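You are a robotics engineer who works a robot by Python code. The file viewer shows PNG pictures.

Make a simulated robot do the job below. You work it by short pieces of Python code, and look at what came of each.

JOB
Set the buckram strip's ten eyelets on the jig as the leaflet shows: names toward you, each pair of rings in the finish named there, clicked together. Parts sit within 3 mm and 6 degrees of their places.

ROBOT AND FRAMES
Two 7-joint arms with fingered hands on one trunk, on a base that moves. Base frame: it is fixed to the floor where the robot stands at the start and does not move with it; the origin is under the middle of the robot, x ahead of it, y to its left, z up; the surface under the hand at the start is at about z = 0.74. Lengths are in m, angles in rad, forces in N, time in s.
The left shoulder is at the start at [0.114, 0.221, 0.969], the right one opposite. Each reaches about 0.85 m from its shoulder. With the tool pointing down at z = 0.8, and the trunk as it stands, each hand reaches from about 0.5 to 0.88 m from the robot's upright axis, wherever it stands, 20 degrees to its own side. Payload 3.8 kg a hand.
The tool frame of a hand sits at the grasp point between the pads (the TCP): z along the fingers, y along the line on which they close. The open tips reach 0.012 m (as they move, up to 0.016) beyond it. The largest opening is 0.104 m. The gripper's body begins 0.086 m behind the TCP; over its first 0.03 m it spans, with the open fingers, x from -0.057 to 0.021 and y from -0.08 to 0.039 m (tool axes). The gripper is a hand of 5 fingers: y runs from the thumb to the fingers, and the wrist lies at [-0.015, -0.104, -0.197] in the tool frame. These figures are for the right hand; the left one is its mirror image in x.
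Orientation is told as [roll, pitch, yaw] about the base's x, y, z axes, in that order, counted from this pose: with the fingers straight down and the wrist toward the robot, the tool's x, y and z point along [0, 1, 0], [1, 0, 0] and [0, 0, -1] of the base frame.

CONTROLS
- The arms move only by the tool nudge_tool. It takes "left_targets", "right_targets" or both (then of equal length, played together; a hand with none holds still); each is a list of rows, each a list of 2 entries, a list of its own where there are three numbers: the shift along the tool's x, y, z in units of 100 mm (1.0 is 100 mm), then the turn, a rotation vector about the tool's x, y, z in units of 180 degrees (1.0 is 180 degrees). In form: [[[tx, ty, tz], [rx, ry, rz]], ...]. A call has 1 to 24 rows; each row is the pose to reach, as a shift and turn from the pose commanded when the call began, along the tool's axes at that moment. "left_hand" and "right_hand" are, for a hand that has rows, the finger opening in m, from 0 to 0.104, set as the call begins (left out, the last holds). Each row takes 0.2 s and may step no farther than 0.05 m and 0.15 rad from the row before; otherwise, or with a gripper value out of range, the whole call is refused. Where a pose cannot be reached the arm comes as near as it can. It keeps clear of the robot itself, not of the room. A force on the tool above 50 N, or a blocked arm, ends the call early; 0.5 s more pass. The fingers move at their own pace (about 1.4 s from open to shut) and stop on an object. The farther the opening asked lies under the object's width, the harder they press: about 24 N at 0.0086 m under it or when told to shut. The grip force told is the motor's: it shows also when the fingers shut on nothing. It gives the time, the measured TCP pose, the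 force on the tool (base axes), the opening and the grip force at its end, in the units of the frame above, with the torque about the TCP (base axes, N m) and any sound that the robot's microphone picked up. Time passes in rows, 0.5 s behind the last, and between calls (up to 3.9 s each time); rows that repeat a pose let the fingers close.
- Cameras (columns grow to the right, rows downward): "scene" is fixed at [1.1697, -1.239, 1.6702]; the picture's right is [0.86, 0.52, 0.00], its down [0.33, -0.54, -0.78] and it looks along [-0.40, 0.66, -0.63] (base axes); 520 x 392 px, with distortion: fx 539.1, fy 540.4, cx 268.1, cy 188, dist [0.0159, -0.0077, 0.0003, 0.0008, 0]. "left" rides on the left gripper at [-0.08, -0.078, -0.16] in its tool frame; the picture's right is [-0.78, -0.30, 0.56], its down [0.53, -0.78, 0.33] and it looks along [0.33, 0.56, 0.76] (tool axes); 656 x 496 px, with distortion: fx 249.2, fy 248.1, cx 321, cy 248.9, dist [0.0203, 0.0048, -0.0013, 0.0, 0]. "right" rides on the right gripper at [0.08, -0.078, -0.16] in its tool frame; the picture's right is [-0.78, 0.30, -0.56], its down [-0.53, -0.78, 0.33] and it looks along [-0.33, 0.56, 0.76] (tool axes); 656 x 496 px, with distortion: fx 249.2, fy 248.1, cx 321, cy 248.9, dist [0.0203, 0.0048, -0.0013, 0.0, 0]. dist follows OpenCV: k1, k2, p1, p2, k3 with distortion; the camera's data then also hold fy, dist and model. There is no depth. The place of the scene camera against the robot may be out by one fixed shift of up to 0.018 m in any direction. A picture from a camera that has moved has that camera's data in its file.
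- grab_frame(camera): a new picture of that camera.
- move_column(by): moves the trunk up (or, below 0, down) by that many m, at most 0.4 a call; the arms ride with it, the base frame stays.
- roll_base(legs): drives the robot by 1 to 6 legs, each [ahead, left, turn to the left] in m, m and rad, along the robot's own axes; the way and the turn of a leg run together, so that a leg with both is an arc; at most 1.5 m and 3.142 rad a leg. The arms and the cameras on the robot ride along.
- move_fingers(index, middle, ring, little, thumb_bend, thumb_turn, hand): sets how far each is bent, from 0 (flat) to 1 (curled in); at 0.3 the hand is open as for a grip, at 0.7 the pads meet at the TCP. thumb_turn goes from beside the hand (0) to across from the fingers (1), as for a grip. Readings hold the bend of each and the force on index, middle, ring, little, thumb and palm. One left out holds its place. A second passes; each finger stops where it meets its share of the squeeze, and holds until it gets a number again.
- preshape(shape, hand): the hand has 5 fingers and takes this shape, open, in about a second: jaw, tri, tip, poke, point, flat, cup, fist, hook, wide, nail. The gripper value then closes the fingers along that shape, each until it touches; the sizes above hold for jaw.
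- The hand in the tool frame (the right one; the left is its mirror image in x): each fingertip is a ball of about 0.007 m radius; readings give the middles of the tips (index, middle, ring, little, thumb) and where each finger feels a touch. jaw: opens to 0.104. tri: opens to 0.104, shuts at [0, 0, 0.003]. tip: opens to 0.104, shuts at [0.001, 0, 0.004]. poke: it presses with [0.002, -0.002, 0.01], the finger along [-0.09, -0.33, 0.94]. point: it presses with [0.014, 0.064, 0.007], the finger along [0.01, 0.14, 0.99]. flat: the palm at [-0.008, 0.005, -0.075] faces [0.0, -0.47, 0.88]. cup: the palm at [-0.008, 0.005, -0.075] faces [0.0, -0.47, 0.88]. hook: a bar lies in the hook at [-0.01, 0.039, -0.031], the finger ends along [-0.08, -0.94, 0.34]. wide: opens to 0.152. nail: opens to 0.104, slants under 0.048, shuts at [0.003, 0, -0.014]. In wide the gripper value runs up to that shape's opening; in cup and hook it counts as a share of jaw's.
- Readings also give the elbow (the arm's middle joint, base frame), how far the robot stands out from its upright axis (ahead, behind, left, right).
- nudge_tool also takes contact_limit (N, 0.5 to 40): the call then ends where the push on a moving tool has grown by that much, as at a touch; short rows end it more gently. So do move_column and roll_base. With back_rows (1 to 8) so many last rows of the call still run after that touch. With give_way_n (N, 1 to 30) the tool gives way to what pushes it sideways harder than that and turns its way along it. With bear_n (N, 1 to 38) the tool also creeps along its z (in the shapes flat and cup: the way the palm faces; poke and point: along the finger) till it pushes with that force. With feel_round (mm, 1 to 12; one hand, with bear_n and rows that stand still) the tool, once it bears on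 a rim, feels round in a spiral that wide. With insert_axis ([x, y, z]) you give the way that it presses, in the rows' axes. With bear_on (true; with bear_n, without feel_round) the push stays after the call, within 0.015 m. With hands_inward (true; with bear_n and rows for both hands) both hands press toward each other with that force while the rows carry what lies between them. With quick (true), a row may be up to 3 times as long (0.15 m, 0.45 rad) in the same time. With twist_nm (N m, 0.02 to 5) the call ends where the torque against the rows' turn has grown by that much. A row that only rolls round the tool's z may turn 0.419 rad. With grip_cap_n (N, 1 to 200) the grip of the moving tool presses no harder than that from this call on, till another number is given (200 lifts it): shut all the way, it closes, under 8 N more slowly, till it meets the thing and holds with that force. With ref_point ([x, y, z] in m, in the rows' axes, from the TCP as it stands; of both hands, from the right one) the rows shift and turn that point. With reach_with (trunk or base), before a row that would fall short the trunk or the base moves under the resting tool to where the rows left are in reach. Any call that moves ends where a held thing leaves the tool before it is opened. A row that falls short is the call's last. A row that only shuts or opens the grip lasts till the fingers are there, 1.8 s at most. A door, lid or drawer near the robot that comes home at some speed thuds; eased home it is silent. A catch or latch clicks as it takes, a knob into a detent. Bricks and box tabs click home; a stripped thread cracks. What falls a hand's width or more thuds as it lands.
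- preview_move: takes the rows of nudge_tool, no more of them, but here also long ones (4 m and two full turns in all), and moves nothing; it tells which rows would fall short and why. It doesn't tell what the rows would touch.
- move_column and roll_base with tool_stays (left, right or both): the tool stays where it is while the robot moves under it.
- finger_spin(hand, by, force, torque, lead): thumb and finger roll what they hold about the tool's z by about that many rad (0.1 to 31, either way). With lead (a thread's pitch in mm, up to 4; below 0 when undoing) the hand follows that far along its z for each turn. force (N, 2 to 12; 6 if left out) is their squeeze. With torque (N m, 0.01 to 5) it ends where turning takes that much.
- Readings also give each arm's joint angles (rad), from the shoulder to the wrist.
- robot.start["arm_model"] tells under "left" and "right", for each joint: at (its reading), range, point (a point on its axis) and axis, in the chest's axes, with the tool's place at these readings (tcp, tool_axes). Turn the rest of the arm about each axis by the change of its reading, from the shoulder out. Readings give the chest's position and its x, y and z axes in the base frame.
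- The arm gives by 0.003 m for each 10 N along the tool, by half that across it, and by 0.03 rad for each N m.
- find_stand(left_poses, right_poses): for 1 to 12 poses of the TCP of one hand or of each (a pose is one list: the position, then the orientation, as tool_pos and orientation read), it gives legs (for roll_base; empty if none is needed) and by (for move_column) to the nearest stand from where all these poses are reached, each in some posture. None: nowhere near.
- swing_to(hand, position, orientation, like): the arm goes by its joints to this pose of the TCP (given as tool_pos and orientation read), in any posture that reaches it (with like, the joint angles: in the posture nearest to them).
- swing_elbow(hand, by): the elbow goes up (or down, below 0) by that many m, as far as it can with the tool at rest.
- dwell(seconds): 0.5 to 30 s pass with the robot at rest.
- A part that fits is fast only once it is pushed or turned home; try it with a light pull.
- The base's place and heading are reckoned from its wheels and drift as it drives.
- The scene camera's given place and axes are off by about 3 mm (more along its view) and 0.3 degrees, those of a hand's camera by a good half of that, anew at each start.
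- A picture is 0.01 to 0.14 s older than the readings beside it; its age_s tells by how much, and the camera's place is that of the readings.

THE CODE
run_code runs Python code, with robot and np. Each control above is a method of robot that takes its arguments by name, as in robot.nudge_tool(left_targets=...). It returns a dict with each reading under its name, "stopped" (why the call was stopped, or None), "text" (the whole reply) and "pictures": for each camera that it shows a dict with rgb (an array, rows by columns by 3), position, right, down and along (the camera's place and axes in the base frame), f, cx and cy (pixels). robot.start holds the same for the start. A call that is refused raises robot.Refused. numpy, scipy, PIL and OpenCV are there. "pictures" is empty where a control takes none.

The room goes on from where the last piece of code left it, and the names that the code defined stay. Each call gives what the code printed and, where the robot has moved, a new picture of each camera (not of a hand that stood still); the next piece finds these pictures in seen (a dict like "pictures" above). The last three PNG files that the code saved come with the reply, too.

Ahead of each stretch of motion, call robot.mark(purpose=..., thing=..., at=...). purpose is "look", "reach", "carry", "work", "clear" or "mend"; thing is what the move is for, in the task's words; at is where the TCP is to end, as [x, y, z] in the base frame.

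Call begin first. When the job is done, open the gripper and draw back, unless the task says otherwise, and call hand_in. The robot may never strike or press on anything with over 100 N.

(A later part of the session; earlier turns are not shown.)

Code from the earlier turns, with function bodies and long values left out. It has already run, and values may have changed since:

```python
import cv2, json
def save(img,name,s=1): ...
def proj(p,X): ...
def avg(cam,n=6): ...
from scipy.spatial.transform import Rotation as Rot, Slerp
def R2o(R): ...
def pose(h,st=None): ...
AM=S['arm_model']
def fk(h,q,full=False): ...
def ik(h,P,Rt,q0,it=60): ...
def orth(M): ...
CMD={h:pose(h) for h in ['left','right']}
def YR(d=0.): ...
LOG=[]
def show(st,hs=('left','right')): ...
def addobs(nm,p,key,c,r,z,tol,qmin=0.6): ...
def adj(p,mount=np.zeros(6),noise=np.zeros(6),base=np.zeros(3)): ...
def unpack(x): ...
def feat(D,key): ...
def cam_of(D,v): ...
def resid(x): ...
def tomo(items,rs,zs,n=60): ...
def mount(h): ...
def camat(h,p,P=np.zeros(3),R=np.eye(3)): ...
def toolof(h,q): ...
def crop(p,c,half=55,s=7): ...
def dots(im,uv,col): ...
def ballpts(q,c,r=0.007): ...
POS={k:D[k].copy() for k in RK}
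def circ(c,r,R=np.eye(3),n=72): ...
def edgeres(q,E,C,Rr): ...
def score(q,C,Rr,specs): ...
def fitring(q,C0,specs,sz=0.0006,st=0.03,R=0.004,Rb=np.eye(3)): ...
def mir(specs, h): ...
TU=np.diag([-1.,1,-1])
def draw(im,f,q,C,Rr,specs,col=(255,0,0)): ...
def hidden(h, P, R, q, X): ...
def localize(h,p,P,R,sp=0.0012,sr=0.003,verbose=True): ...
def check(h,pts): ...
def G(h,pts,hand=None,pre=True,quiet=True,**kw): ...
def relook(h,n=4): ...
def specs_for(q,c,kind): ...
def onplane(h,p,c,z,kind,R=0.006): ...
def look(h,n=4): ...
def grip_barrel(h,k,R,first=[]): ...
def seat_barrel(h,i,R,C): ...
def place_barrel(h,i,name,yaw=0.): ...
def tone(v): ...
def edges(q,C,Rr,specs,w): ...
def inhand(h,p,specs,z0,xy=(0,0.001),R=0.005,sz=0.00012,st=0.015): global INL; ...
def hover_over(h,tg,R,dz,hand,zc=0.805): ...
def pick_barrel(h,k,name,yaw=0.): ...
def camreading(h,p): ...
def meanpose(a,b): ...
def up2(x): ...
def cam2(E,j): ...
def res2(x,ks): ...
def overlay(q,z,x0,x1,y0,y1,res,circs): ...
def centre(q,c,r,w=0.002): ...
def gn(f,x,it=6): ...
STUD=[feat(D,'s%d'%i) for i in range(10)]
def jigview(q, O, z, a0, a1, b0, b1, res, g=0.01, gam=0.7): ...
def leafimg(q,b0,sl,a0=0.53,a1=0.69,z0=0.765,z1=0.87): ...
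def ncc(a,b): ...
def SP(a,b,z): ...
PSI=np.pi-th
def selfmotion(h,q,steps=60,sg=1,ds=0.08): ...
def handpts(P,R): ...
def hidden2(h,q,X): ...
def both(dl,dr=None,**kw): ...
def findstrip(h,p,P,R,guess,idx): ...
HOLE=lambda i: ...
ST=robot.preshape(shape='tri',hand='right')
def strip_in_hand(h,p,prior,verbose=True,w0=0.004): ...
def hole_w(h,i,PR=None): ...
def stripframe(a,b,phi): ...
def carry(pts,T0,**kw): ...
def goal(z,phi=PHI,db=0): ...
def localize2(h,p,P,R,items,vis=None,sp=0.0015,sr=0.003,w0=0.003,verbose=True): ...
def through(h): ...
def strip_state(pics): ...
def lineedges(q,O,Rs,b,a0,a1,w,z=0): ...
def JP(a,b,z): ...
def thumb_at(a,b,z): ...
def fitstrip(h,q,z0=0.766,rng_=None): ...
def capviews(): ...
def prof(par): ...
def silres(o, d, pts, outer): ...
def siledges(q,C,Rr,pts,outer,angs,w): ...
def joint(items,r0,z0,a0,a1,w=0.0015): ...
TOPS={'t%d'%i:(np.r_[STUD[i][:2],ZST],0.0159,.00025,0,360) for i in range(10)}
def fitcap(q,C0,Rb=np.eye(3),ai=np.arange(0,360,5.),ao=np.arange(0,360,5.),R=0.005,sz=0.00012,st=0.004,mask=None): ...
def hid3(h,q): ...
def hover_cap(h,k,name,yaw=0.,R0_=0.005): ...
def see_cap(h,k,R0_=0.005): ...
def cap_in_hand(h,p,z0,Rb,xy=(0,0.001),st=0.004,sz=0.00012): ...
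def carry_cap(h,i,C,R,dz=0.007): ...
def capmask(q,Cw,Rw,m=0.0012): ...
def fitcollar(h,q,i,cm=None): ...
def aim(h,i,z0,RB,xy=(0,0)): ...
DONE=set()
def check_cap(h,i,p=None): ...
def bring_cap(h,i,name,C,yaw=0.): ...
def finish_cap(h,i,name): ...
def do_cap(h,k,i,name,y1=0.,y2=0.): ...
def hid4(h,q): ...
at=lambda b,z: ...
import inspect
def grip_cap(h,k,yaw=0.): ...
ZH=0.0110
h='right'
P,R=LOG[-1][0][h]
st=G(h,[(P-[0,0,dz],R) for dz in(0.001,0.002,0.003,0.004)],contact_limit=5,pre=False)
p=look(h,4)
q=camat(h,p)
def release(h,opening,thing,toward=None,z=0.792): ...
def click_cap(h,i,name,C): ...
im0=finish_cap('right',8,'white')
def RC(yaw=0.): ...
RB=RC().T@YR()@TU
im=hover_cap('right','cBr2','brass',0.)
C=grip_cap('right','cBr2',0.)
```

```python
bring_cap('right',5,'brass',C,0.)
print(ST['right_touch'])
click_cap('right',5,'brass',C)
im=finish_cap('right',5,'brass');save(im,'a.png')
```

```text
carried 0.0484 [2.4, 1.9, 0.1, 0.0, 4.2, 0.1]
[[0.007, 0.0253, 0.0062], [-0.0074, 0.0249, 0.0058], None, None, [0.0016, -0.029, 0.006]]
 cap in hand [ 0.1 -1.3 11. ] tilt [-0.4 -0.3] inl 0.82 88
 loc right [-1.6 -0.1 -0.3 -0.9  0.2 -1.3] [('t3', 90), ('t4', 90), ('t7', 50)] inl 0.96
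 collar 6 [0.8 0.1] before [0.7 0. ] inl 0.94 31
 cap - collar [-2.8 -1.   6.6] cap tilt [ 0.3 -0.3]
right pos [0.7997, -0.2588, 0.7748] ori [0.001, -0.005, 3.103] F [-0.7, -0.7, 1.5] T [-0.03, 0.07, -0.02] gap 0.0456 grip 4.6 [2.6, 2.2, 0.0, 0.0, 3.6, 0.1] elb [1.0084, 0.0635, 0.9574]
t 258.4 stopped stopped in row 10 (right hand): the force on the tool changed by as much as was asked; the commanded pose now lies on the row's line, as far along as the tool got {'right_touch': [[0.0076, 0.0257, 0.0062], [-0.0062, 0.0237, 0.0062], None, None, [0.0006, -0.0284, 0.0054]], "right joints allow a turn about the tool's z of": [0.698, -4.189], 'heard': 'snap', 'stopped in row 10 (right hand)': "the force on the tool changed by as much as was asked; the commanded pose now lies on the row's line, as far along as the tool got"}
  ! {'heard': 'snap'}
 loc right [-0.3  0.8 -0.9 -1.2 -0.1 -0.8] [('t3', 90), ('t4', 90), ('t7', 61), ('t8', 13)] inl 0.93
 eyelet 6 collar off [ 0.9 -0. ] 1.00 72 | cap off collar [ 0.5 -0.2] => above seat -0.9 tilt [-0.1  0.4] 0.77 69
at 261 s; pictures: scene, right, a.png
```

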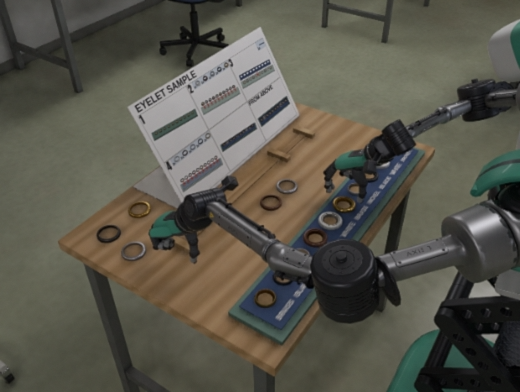

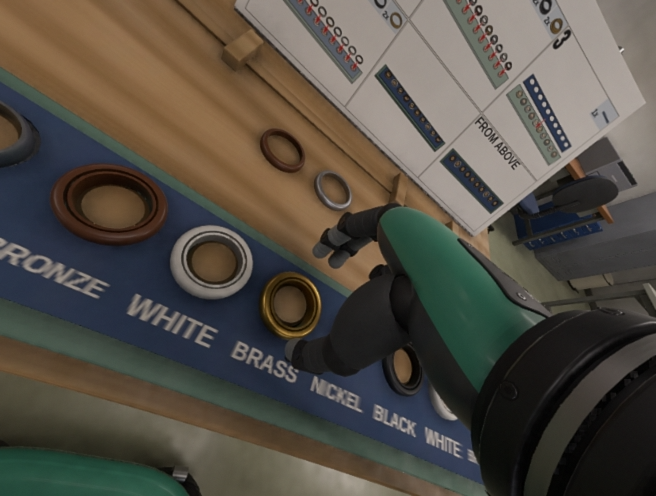

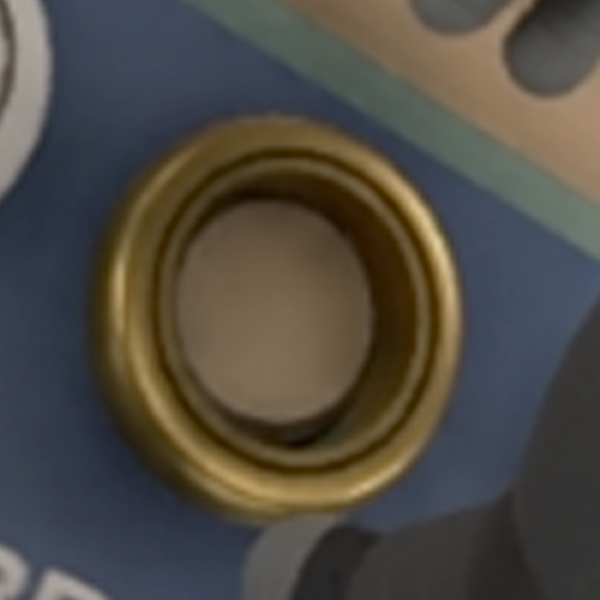

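```python
def RC(yaw=0.): return YR(yaw)@Rot.from_rotvec([-np.radians(0.45),0,0]).as_matrix()
RB=RC().T@YR()@TU
im=hover_cap('right','cN2','nickel',0.15)
C=grip_cap('right','cN2',0.15)
save(im,'a.png')
```

```text
cN2 seen [ 0.3 -0.3] inl 0.83 106
cN2 down [0.6276, -0.2512, 0.7514] [-0.002, -0.011, -3.025] [0.6, 0.2, 2.7] [0.0, 0.4, 0.0, 0.0, 1.1, 0.0]
 shut 1.0 [0.6291, -0.252, 0.7527] 0.0497 4.9 [1.3, 2.1, 0.0, 0.0, 6.6, 0.0] [0.4, 0.31, 3.63] [[0.0073, 0.0261, 0.0064], [-0.0063, 0.0273, 0.0061], None, None, [0.0027, -0.032, 0.0078]] [[0.0076, 0.0306, 0.0041], [-0.008, 0.0309, 0.0042], [-0.0002, -0.0337, 0.0032]]
 cap in hand [ 3.2 -1.8 10.7] tilt [0. 0.] inl 0.59 71
Traceback (most recent call last):
  File "code98", line 4, in <module>
    C=grip_cap('right','cN2',0.15)
  File "code93", line 12, in grip_cap
    if not(0.045<st[h+'_finger_gap']<0.054 and min(ff[0],ff[1],ff[4])>0.8 and inl>0.6):save(im,'a.png');raise RuntimeError('odd grip')
                                                                                                        ^^^^^^^^^^^^^^^^^^^^^^^^^^^^^^
RuntimeError: odd grip
at 265 s; pictures: scene, right, a.png
```

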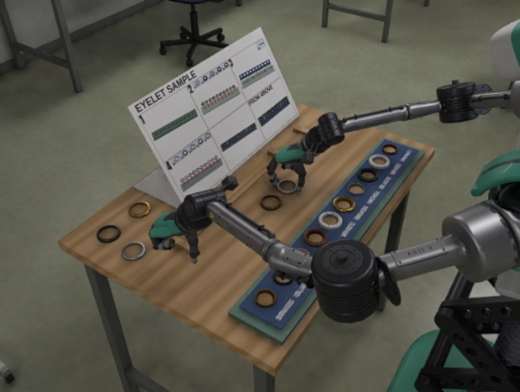

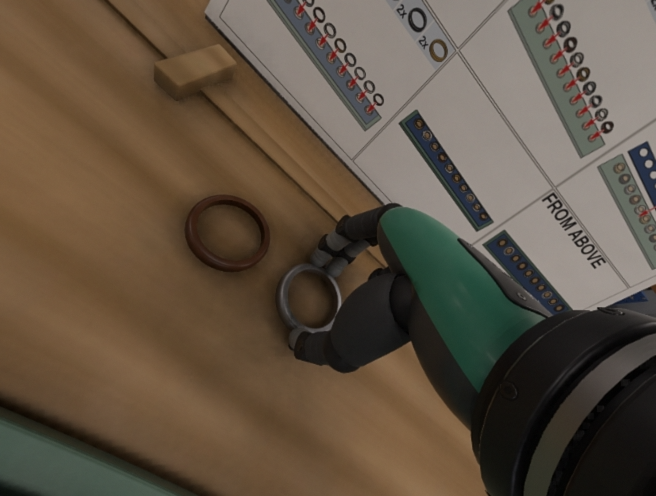

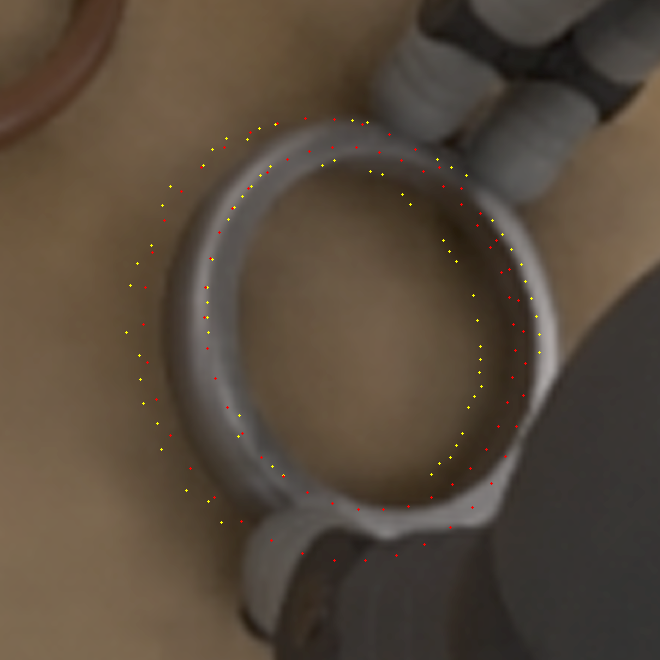

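```python
def cap_in_hand(h,p,z0,Rb,xy=(0,-0.001),st=0.004,sz=0.00012):
    q=camat(h,p);best=None
    for R_,d in((0.002,(0,0)),(0.0,(0,0)),(0.0,(-.001,0)),(0.0,(.001,0)),(0.0,(0,-.001)),(0.0,(0,.001))):
        r=fitcap(q,np.array([xy[0]+d[0],xy[1]+d[1],z0]),Rb,mask=hid3(h,q),st=st,sz=sz,R=R_)
        if best is None or r[2]*r[3]>best[2]*best[3]:best=r
    C,Rr,inl,n,im=best
    print(' cap in hand',(C*1e3).round(1),'tilt',np.degrees((Rb.T@Rr)[:2,2]).round(1),'inl %.2f'%inl,n);return C,Rr,inl,im
p=look(h,8);C,Rr,inl,im=cap_in_hand(h,p,ZH,RB);save(im,'a.png');print(pose(h)[0],CMD[h][0],camreading(h,p)[0])
```

```text
cap in hand [-0.6 -0.4 11. ] tilt [0.1 0. ] inl 0.78 72
[ 0.6291 -0.252   0.7527] [ 0.62733268 -0.2503889   0.74980471] [ 0.62960098 -0.25124938  0.75145933]
at 265 s; pictures: a.png
```

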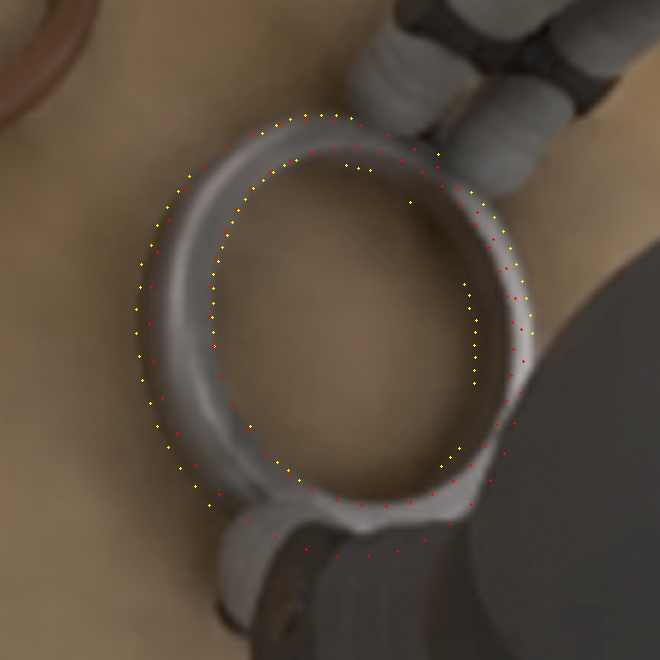

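```python
bring_cap('right',6,'nickel',C,0.05)
print(ST['right_touch'])
click_cap('right',6,'nickel',C)
im=finish_cap('right',6,'nickel');save(im,'a.png')
```

```text
carried 0.0494 [1.3, 2.3, 0.0, 0.1, 3.8, 0.0]
[[0.0085, 0.0263, 0.0065], [-0.0059, 0.0275, 0.0057], None, None, [-0.0007, -0.0282, 0.0047]]
 cap in hand [-0.6 -0.3 11. ] tilt [-0.4 -0.2] inl 0.94 96
 loc right [ 0.3 -0.2  0.4  1.2 -0.2  1.9] [('t4', 80), ('t5', 90), ('t8', 60), ('t9', 11)] inl 0.90
 collar 7 [-0.2  0.1] before [-0.4 -0. ] inl 0.93 44
 cap - collar [ 0.1 -0.7  8. ] cap tilt [ 0.4 -0.5]
right pos [0.8021, -0.1882, 0.7721] ori [-0.004, -0.014, -3.123] F [0.0, -0.4, 2.9] T [-0.03, 0.0, -0.03] gap 0.0471 grip 4.8 [1.9, 2.2, 0.1, 0.1, 3.7, 0.0] elb [1.0544, 0.1256, 0.9799]
t 271.1 stopped stopped in row 10 (right hand): the force on the tool changed by as much as was asked; the commanded pose now lies on the row's line, as far along as the tool got {'right_touch': [[0.0081, 0.0264, 0.0056], [-0.0064, 0.0269, 0.006], None, None, [-0.0005, -0.028, 0.0049]], "right joints allow a turn about the tool's z of": [1.745, -4.014], 'heard': 'snap', 'stopped in row 10 (right hand)': "the force on the tool changed by as much as was asked; the commanded pose now lies on the row's line, as far along as the tool got"}
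  ! {'heard': 'snap'}
 loc right [-0.4 -0.  -0.6 -1.   0.1 -0.2] [('t4', 79), ('t5', 90), ('t8', 68), ('t9', 35)] inl 0.88
 eyelet 7 collar off [-0.1 -0.1] 1.00 79 | cap off collar [ 0.2 -0.3] => above seat -0.7 tilt [-0.2  0.3] 0.92 73
at 273 s; pictures: scene, right, a.png
```

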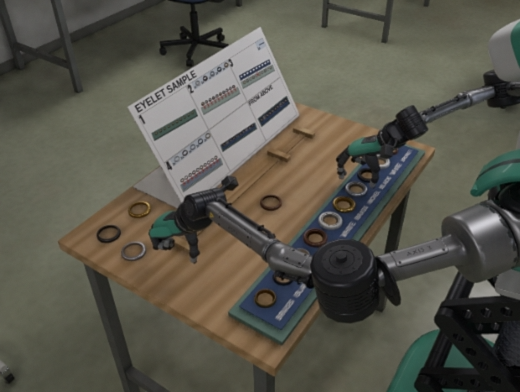

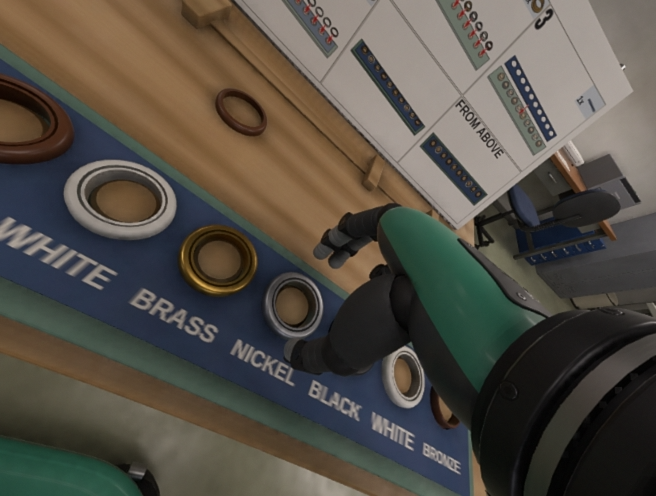

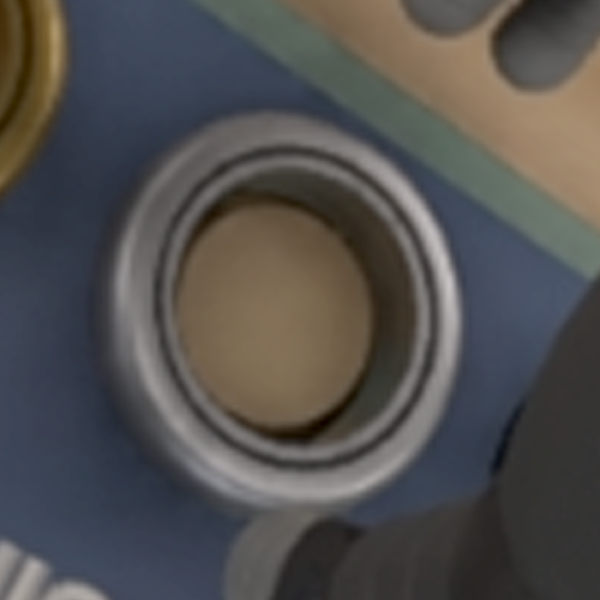

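```python
src=inspect.getsource(click_cap).replace('(0.773,0.7712,0.7692,0.767,0.765,0.7633,0.762,0.7608,0.7596,0.7584)','(0.773,0.7712,0.769,0.7665,0.7642,0.7625,0.761,0.7596,0.7582,0.7568)')
exec(src)
im=hover_cap('right','cBz2','bronze',0.28)
C=grip_cap('right','cBz2',0.28)
save(im,'a.png')
```

```text
cBz2 seen [-0.4 -0.1] inl 0.99 121
cBz2 down [0.624, -0.33, 0.7522] [-0.002, -0.007, -2.902] [0.2, -0.4, 2.8] [0.1, 0.9, 0.0, 0.0, 2.0, 0.1]
 shut 0.4 [0.624, -0.3301, 0.7523] 0.0499 4.5 [2.6, 1.0, 0.2, 0.1, 6.8, 0.0] [1.17, 0.44, 3.45] [[0.0073, 0.026, 0.0063], [-0.007, 0.0255, 0.0062], None, None, [0.0011, -0.0335, 0.0079]] [[0.0084, 0.0304, 0.0043], [-0.0086, 0.0309, 0.0026], [-0.0002, -0.0351, 0.0024]]
 cap in hand [-0.1 -1.3 10.7] tilt [-0.  -0.1] inl 0.96 103
at 278 s; pictures: scene, right, a.png
```

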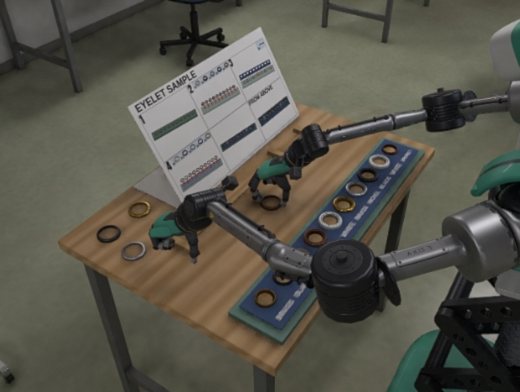

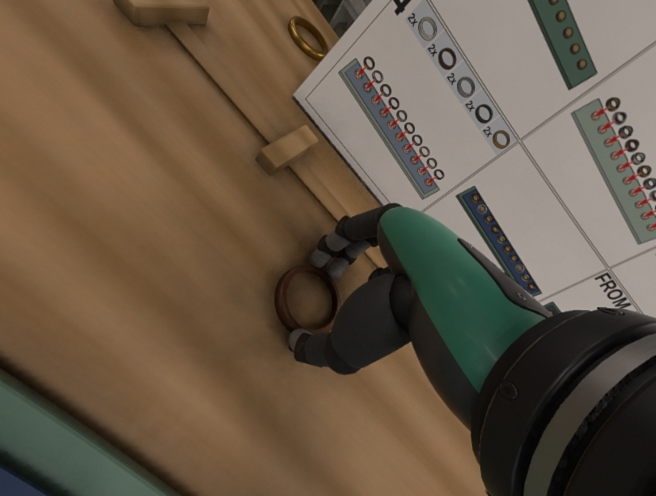

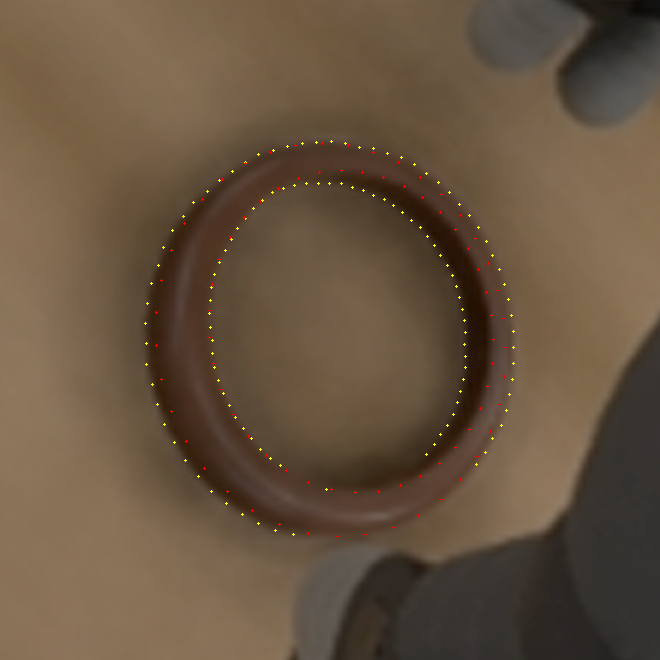

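```python
bring_cap('right',9,'bronze',C,0.0)
print(ST['right_touch'])
click_cap('right',9,'bronze',C)
im=finish_cap('right',9,'bronze');save(im,'a.png')
```

```text
carried 0.0494 [2.2, 1.4, 0.0, 0.0, 3.8, 0.1]
[[0.0072, 0.0263, 0.0058], [-0.0068, 0.0258, 0.0058], None, None, [0.0, -0.0287, 0.0058]]
 cap in hand [-0.3 -1.  11. ] tilt [-0.7 -0.5] inl 0.84 101
 loc right [-0.9 -0.6  0.6 -0.1  0.   0.1] [('t7', 90), ('t8', 71)] inl 0.98
 collar 10 [-0.1  0.6] before [0. 0.] inl 0.81 31
 cap - collar [-1.3 -0.8  8. ] cap tilt [ 0.5 -0.9]
right pos [0.8111, 0.0275, 0.7731] ori [-0.005, -0.008, 3.105] F [0.9, 0.6, 1.9] T [0.01, 0.05, -0.01] gap 0.0465 grip 4.7 [2.2, 1.7, 0.1, 0.0, 4.0, 0.0] elb [1.1722, 0.2028, 1.0925]
t 285.3 stopped stopped in row 10 (right hand): the force on the tool changed by as much as was asked; the commanded pose now lies on the row's line, as far along as the tool got {'right_touch': [[0.0069, 0.0263, 0.0068], [-0.0066, 0.0262, 0.0052], None, None, [0.0004, -0.0283, 0.005]], "right joints allow a turn about the tool's z of": [2.269, -0.349], 'heard': 'snap', 'stopped in row 10 (right hand)': "the force on the tool changed by as much as was asked; the commanded pose now lies on the row's line, as far along as the tool got"}
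  ! {'heard': 'snap'}
 loc right [-0.1  0.4  0.4 -0.2 -0.1 -0.2] [('t7', 90), ('t8', 69)] inl 0.99
 eyelet 10 collar off [-0.2  0.3] 0.92 73 | cap off collar [ 0.3 -0.2] => above seat -0.6 tilt [-0.5  0.3] 0.90 81
at 288 s; pictures: scene, right, a.png
```

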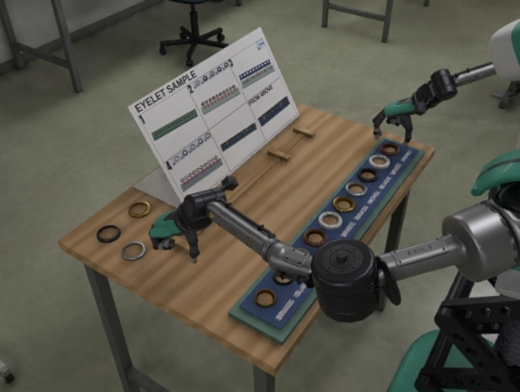

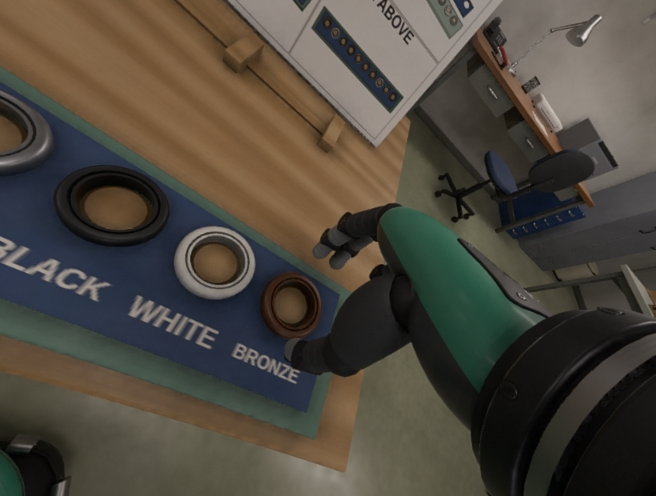

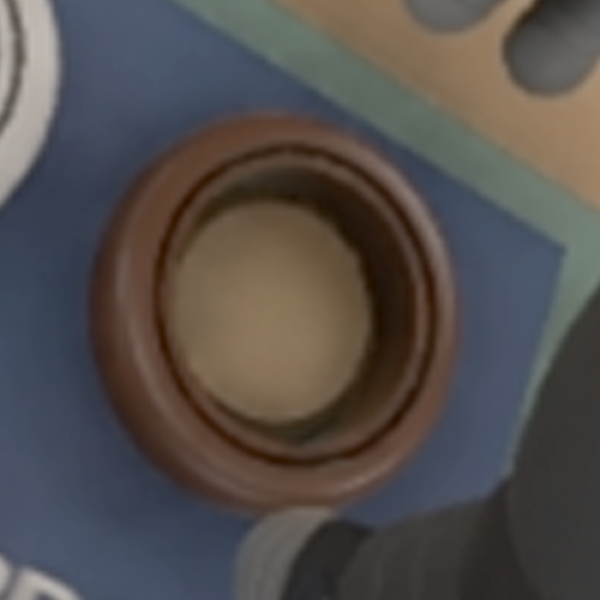

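```python
for k in('stands out','robot x, y, heading','chest position','chest axes','trunk travel left (down, up)','left_joint angles','left_elbow','right_joint angles','left_tool_pos','left_orientation'):print(k,ST[k])
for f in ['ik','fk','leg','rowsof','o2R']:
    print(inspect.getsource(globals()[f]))
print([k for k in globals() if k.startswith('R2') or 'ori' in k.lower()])
print({k:np.round(POS[k],4) for k in('cN1','cK1','cBr1')},PSI,STUD[:3])
s=avg('scene',6);save(s['rgb'],'a.png',2.5)
pl=look('left',6);save(pl['rgb'],'b.png',1.5)
print(robot.start['arm_model']['left'])
```

```text
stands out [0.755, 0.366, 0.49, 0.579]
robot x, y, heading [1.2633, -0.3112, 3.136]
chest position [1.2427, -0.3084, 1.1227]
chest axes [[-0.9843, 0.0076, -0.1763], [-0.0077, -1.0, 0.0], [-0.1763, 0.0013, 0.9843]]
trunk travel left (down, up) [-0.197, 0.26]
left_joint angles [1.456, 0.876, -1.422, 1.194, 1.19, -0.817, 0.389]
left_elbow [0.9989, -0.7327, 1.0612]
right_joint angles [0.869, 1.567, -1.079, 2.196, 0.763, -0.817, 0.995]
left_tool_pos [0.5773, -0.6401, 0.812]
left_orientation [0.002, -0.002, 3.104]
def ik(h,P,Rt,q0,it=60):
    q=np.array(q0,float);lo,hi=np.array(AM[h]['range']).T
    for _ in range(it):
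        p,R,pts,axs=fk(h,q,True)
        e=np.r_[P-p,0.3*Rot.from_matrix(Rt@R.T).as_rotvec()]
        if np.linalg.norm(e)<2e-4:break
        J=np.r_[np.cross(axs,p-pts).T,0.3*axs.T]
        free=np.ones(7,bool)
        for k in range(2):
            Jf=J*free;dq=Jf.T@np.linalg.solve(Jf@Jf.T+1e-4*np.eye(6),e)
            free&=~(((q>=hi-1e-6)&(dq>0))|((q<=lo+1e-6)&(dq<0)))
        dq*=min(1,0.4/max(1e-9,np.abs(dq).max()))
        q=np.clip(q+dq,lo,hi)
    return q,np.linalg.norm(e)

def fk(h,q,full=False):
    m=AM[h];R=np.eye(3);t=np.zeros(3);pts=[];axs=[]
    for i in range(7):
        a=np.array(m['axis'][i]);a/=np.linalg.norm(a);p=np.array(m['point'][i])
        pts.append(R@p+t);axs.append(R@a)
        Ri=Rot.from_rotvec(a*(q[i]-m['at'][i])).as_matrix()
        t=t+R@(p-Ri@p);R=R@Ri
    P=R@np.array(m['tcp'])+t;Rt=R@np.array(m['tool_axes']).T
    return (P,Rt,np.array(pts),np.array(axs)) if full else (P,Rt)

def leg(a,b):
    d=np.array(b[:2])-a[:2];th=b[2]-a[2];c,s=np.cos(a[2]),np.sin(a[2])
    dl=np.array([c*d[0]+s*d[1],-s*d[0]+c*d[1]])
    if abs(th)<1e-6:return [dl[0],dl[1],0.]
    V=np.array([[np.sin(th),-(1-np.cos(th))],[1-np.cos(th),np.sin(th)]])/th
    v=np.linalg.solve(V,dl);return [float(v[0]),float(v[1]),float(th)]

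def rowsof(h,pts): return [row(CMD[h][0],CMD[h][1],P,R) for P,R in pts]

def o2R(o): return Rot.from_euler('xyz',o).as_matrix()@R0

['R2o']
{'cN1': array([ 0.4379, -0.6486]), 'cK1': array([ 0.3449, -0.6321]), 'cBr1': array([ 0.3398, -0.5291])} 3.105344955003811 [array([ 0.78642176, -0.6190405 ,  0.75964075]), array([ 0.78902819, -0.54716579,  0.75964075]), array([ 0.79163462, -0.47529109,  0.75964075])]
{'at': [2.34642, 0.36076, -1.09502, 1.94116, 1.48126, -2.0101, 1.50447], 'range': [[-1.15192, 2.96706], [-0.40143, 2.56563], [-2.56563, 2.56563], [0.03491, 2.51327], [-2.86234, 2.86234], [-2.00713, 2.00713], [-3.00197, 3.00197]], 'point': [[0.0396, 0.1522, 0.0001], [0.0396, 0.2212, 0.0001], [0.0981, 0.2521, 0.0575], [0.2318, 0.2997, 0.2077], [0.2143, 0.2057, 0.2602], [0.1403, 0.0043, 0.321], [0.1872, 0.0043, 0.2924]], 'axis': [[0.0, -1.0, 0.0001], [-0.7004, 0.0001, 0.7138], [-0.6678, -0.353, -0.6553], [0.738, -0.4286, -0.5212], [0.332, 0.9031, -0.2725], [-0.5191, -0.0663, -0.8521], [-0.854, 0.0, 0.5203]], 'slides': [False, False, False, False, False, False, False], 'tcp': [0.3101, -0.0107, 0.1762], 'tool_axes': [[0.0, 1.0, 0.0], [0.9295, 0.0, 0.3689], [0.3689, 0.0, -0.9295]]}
at 288 s; pictures: a.png, b.png
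```

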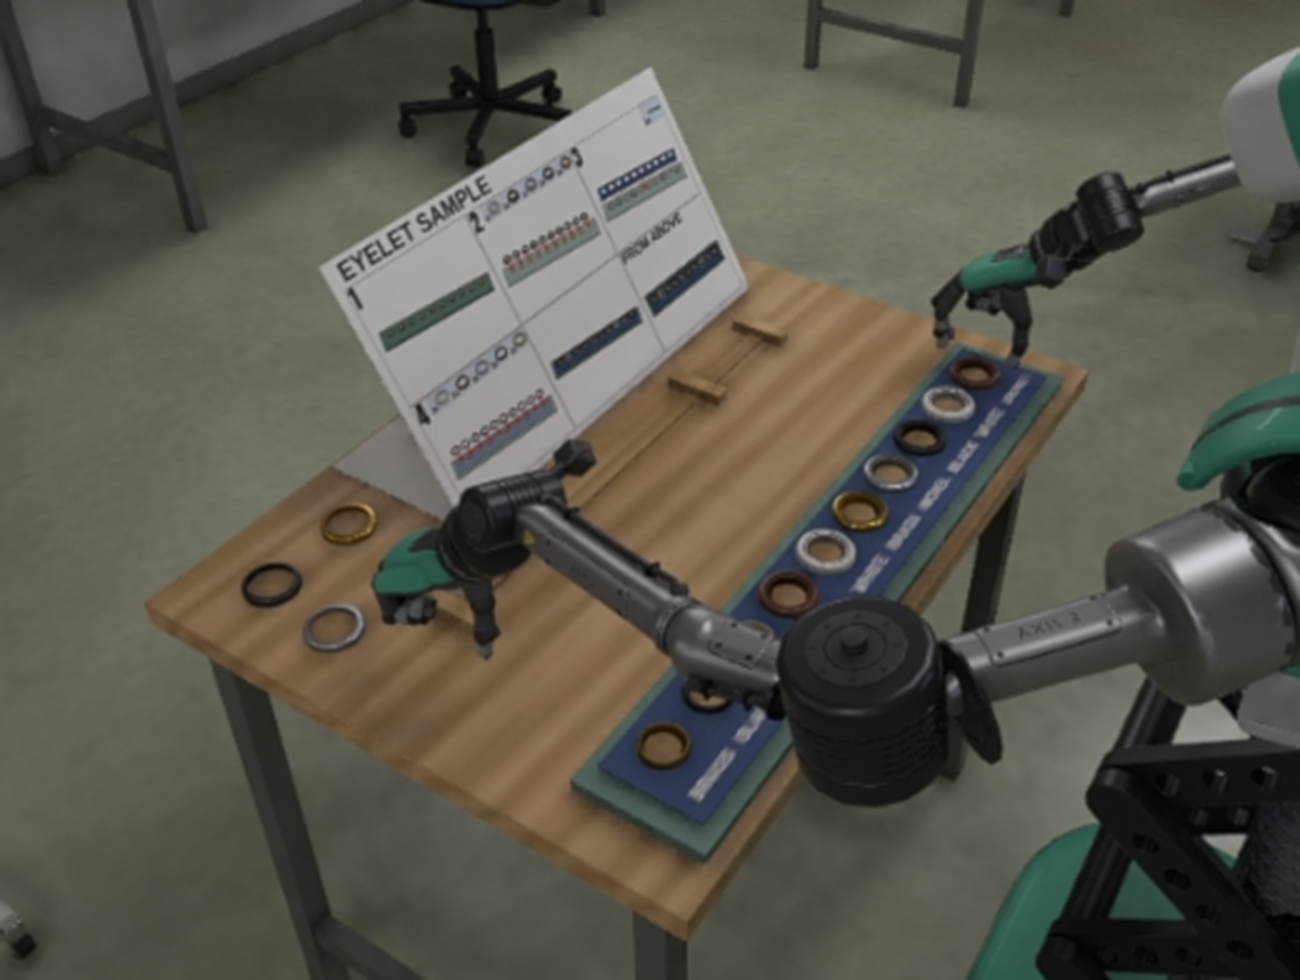

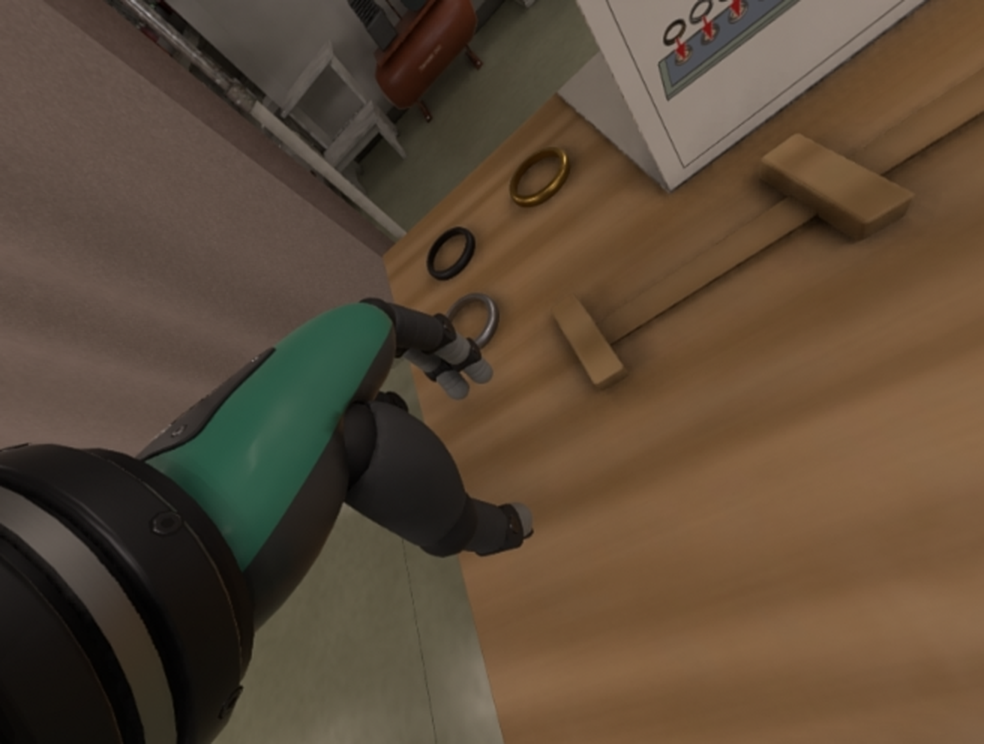

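```python
def ps(xy,z,yaw):return [float(xy[0]),float(xy[1]),z]+[float(a) for a in R2o(RC(yaw))]
for ys in(0,-0.4,-0.7,-0.9,-1.1,0.5):
  for yc in(0.1,-0.3):
    poses=[ps(POS[k],0.750,yc) for k in('cN1','cK1','cBr1')]+[ps(STUD[i],z,ys) for i in range(3) for z in(0.768,0.805)]
    r=robot.find_stand(left_poses=poses);print(ys,yc,r['text'][:260])
print(robot.start['chest position'],robot.start['chest axes'],robot.start['trunk travel left (down, up)'],robot.start['stands out'])
S=set()
for l in LOG:
    st=l[1];S.add((tuple(np.round(st['trunk travel left (down, up)'],3)),st['chest position'][2],round(st['chest axes'][0][2],3),round(float(np.hypot(st['chest position'][0]-st['robot x, y, heading'][0],st['chest position'][1]-st['robot x, y, heading'][1])),3)))
print(sorted(S)[::max(1,len(S)//15)])
```

```text
0 0.1 legs: [[0.15, 0.6, 0.0], [0.0, 0.0, -1.047]]
by: -0.1
0 -0.3 legs: [[0.15, 0.6, 0.0], [0.0, 0.0, -1.047]]
by: -0.1
-0.4 0.1 legs: [[0.15, -0.075, 0.0], [0.0, 0.0, -1.047]]
by: -0.1
-0.4 -0.3 legs: [[0.15, 0.6, 0.0], [0.0, 0.0, -1.047]]
by: -0.1
-0.7 0.1 legs: [[0.15, -0.15, 0.0], [0.0, 0.0, -0.524]]
by: -0.1
-0.7 -0.3 legs: [[0.225, 0.675, 0.0], [0.0, 0.0, -1.047]]
by: -0.1
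-0.9 0.1 legs: [[0.15, -0.15, 0.0], [0.0, 0.0, -0.262]]
by: -0.1
-0.9 -0.3 legs: [[0.225, 0.675, 0.0], [0.0, 0.0, -1.047]]
by: -0.1
-1.1 0.1 legs: [[0.15, 0.0, 0.0], [0.0, 0.0, -1.047]]
by: -0.1
-1.1 -0.3 legs: [[0.15, 0.0, 0.0], [0.0, 0.0, -1.047]]
by: -0.1
0.5 0.1 legs: [[0.15, 0.6, 0.0], [0.0, 0.0, -1.047]]
by: -0.1
0.5 -0.3 legs: [[0.15, 0.6, 0.0], [0.0, 0.0, -1.047]]
by: -0.1
[0.0774, 0.0001, 0.9833] [[0.9295, 0.0, -0.3689], [0.0, 1.0, 0.0001], [0.3689, -0.0001, 0.9295]] [-0.075, 0.381] [0.52, 0.316, 0.363, 0.576]
[((np.float64(-0.197), np.float64(0.26)), 1.1227, -0.176, 0.021), ((np.float64(-0.196), np.float64(0.26)), 1.1213, -0.178, 0.021), ((np.float64(-0.196), np.float64(0.26)), 1.1216, -0.178, 0.022), ((np.float64(-0.196), np.float64(0.26)), 1.1217, -0.178, 0.021), ((np.float64(-0.196), np.float64(0.26)), 1.1218, -0.177, 0.02), ((np.float64(-0.196), np.float64(0.26)), 1.1219, -0.177, 0.021), ((np.float64(-0.196), np.float64(0.26)), 1.1221, -0.178, 0.021), ((np.float64(-0.196), np.float64(0.26)), 1.1222, -0.177, 0.02), ((np.float64(-0.196), np.float64(0.26)), 1.1225, -0.178, 0.022), ((np.float64(-0.196), np.float64(0.26)), 1.1226, -0.177, 0.02), ((np.float64(-0.196), np.float64(0.26)), 1.1228, -0.177, 0.02), ((np.float64(-0.196), np.float64(0.26)), 1.1229, -0.177, 0.02), ((np.float64(-0.196), np.float64(0.26)), 1.1234, -0.176, 0.019), ((np.float64(-0.196), np.float64(0.26)), 1.1243, -0.176, 0.019), ((np.float64(-0.196), np.float64(0.261)), 1.1206, -0.179, 0.021), ((np.float64(-0.196), np.float64(0.261)), 1.1213, -0.177, 0.02), ((np.float64(-0.196), np.float64(0.261)), 1.1219, -0.177, 0.02), ((np.float64(-0.196), np.float64(0.261)), 1.1222, -0.177, 0.021)]
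at 288 s; pictures: scene
```

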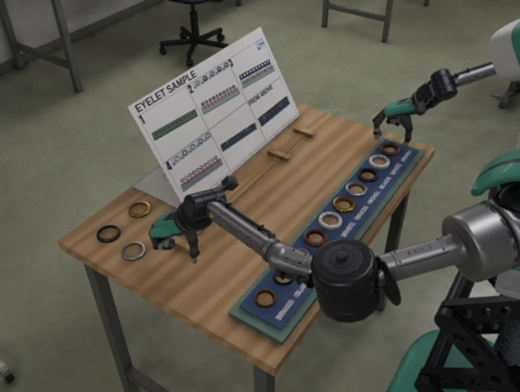

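```python
def chest(x,y,th,by):
    u=-by/0.121;a=0.0206+u*(0.0774-0.0206);z=1.1227+u*(0.9833-1.1227);pt=np.radians(10.15+u*11.5)
    Rz=Rot.from_euler('z',th).as_matrix();return np.array([x,y,0])+Rz@[a,0,z],Rz@Rot.from_euler('y',pt).as_matrix()
cp,cR=chest(1.2633,-0.3112,3.136,0);P_,R_=fk('left',ST['left_joint angles']);print(cp+cR@P_,ST['left_tool_pos'])
lo,hi=np.array(AM['left']['range']).T
def marg(stand,P,R,q0):
    cp,cR=chest(*stand);q,e=ik('left',cR.T@(P-cp),cR.T@R,q0,it=40)
    return (min((q-lo).min(),(hi-q).min()) if e<5e-4 else -e*10),q
import time;t0=time.time()
qf=np.array([1.6,0.6,-1.3,0.8,1.1,-0.8,0.4]);qn=np.array([0.95,1.2,-1.2,2.2,0.5,-1.1,1.2])
res=[]
for by in(0,-0.06,-0.12):
  for x in(1.13,1.17,1.21):
    for y in(-0.31,-0.21,-0.11):
      for dth in(0,-0.3,-0.6):
        s=(x,y,3.136+dth,by)
        mK=max(marg(s,np.r_[POS['cK1'],0.75],RC(a),qf)[0] for a in(0.15,0.4))
        mB=marg(s,np.r_[POS['cBr1'],0.75],RC(0.),qf)[0]
        m3=marg(s,np.r_[STUD[2][:2],0.80],RC(-0.7),qn)[0]
        m3b=marg(s,np.r_[STUD[2][:2],0.772],RC(-0.7),qn)[0]
        res.append((s,mK,mB,m3,m3b))
for r in res:
    if min(r[1:])>-0.25:print(np.round(r[0],2),np.round(r[1:],2))
print(time.time()-t0)
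```

```text
[ 0.57805791 -0.64398416  0.81302877] [0.5773, -0.6401, 0.812]
[ 1.13 -0.21  2.84  0.  ] [ 0.42  0.65 -0.05  0.03]
[ 1.13 -0.21  2.54  0.  ] [0.82 0.99 0.   0.  ]
[ 1.17 -0.31  2.84  0.  ] [-0.11 -0.03 -0.19 -0.06]
[ 1.17 -0.21  2.54  0.  ] [-0.01  0.63  0.    0.04]
[ 1.21 -0.31  2.54  0.  ] [-0.07  0.35 -0.14 -0.01]
[ 1.13 -0.21  3.14 -0.06] [-0.03  0.46 -0.19 -0.13]
[ 1.13 -0.21  2.54 -0.06] [ 0.91  0.92 -0.2  -0.09]
[ 1.13 -0.11  2.54 -0.06] [0.5  0.83 0.05 0.07]
[ 1.17 -0.21  2.84 -0.06] [ 0.43  0.66 -0.14 -0.08]
[ 1.13 -0.21  2.54 -0.12] [ 0.75  0.77 -0.18 -0.13]
[ 1.13 -0.11  3.14 -0.12] [-0.11  0.56  0.09  0.09]
[ 1.13 -0.11  2.54 -0.12] [0.71 0.79 0.06 0.01]
[ 1.17 -0.21  3.14 -0.12] [-0.12  0.3  -0.13 -0.14]
[ 1.17 -0.11  2.54 -0.12] [-0.06  0.71  0.06  0.02]
[ 1.21 -0.21  2.84 -0.12] [-0.03  0.54 -0.04 -0.05]
13.136948347091675
at 288 s; pictures: none, as the robot has not moved
```

```python
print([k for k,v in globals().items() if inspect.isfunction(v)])
pr=look('right',8);save(np.clip(pr['rgb'].astype(float)*1.6,0,255).astype(np.uint8),'a.png',2)
save(np.clip(s['rgb'].astype(float)*1.6,0,255).astype(np.uint8)[150:,200:],'b.png',4) if isinstance(s,dict) else None
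sc=avg('scene',8);save(np.clip(sc['rgb'].astype(float)*1.7,0,255).astype(np.uint8)[100:,200:],'b.png',4)
```

```text
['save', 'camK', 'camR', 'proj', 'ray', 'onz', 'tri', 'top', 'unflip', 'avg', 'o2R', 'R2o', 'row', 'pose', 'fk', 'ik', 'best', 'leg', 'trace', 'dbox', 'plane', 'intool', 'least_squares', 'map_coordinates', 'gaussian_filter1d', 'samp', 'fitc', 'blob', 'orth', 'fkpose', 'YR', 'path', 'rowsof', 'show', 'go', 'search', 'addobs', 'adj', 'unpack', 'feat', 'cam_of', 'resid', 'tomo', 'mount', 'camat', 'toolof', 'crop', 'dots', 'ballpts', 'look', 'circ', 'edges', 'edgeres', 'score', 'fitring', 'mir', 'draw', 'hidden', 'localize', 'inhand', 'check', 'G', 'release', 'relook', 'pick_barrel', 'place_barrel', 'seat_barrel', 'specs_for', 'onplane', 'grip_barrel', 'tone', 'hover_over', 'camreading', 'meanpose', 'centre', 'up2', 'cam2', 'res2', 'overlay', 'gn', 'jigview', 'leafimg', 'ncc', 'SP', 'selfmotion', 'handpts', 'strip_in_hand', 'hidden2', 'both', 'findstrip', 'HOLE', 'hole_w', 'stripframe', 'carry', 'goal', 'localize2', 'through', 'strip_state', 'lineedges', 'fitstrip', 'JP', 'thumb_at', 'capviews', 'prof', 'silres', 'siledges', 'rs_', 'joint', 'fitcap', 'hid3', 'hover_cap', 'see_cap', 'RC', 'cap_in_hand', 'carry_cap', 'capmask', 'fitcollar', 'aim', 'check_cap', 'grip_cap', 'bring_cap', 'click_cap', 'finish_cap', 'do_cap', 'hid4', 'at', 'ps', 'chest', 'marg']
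at 288 s; pictures: a.png, b.png
```

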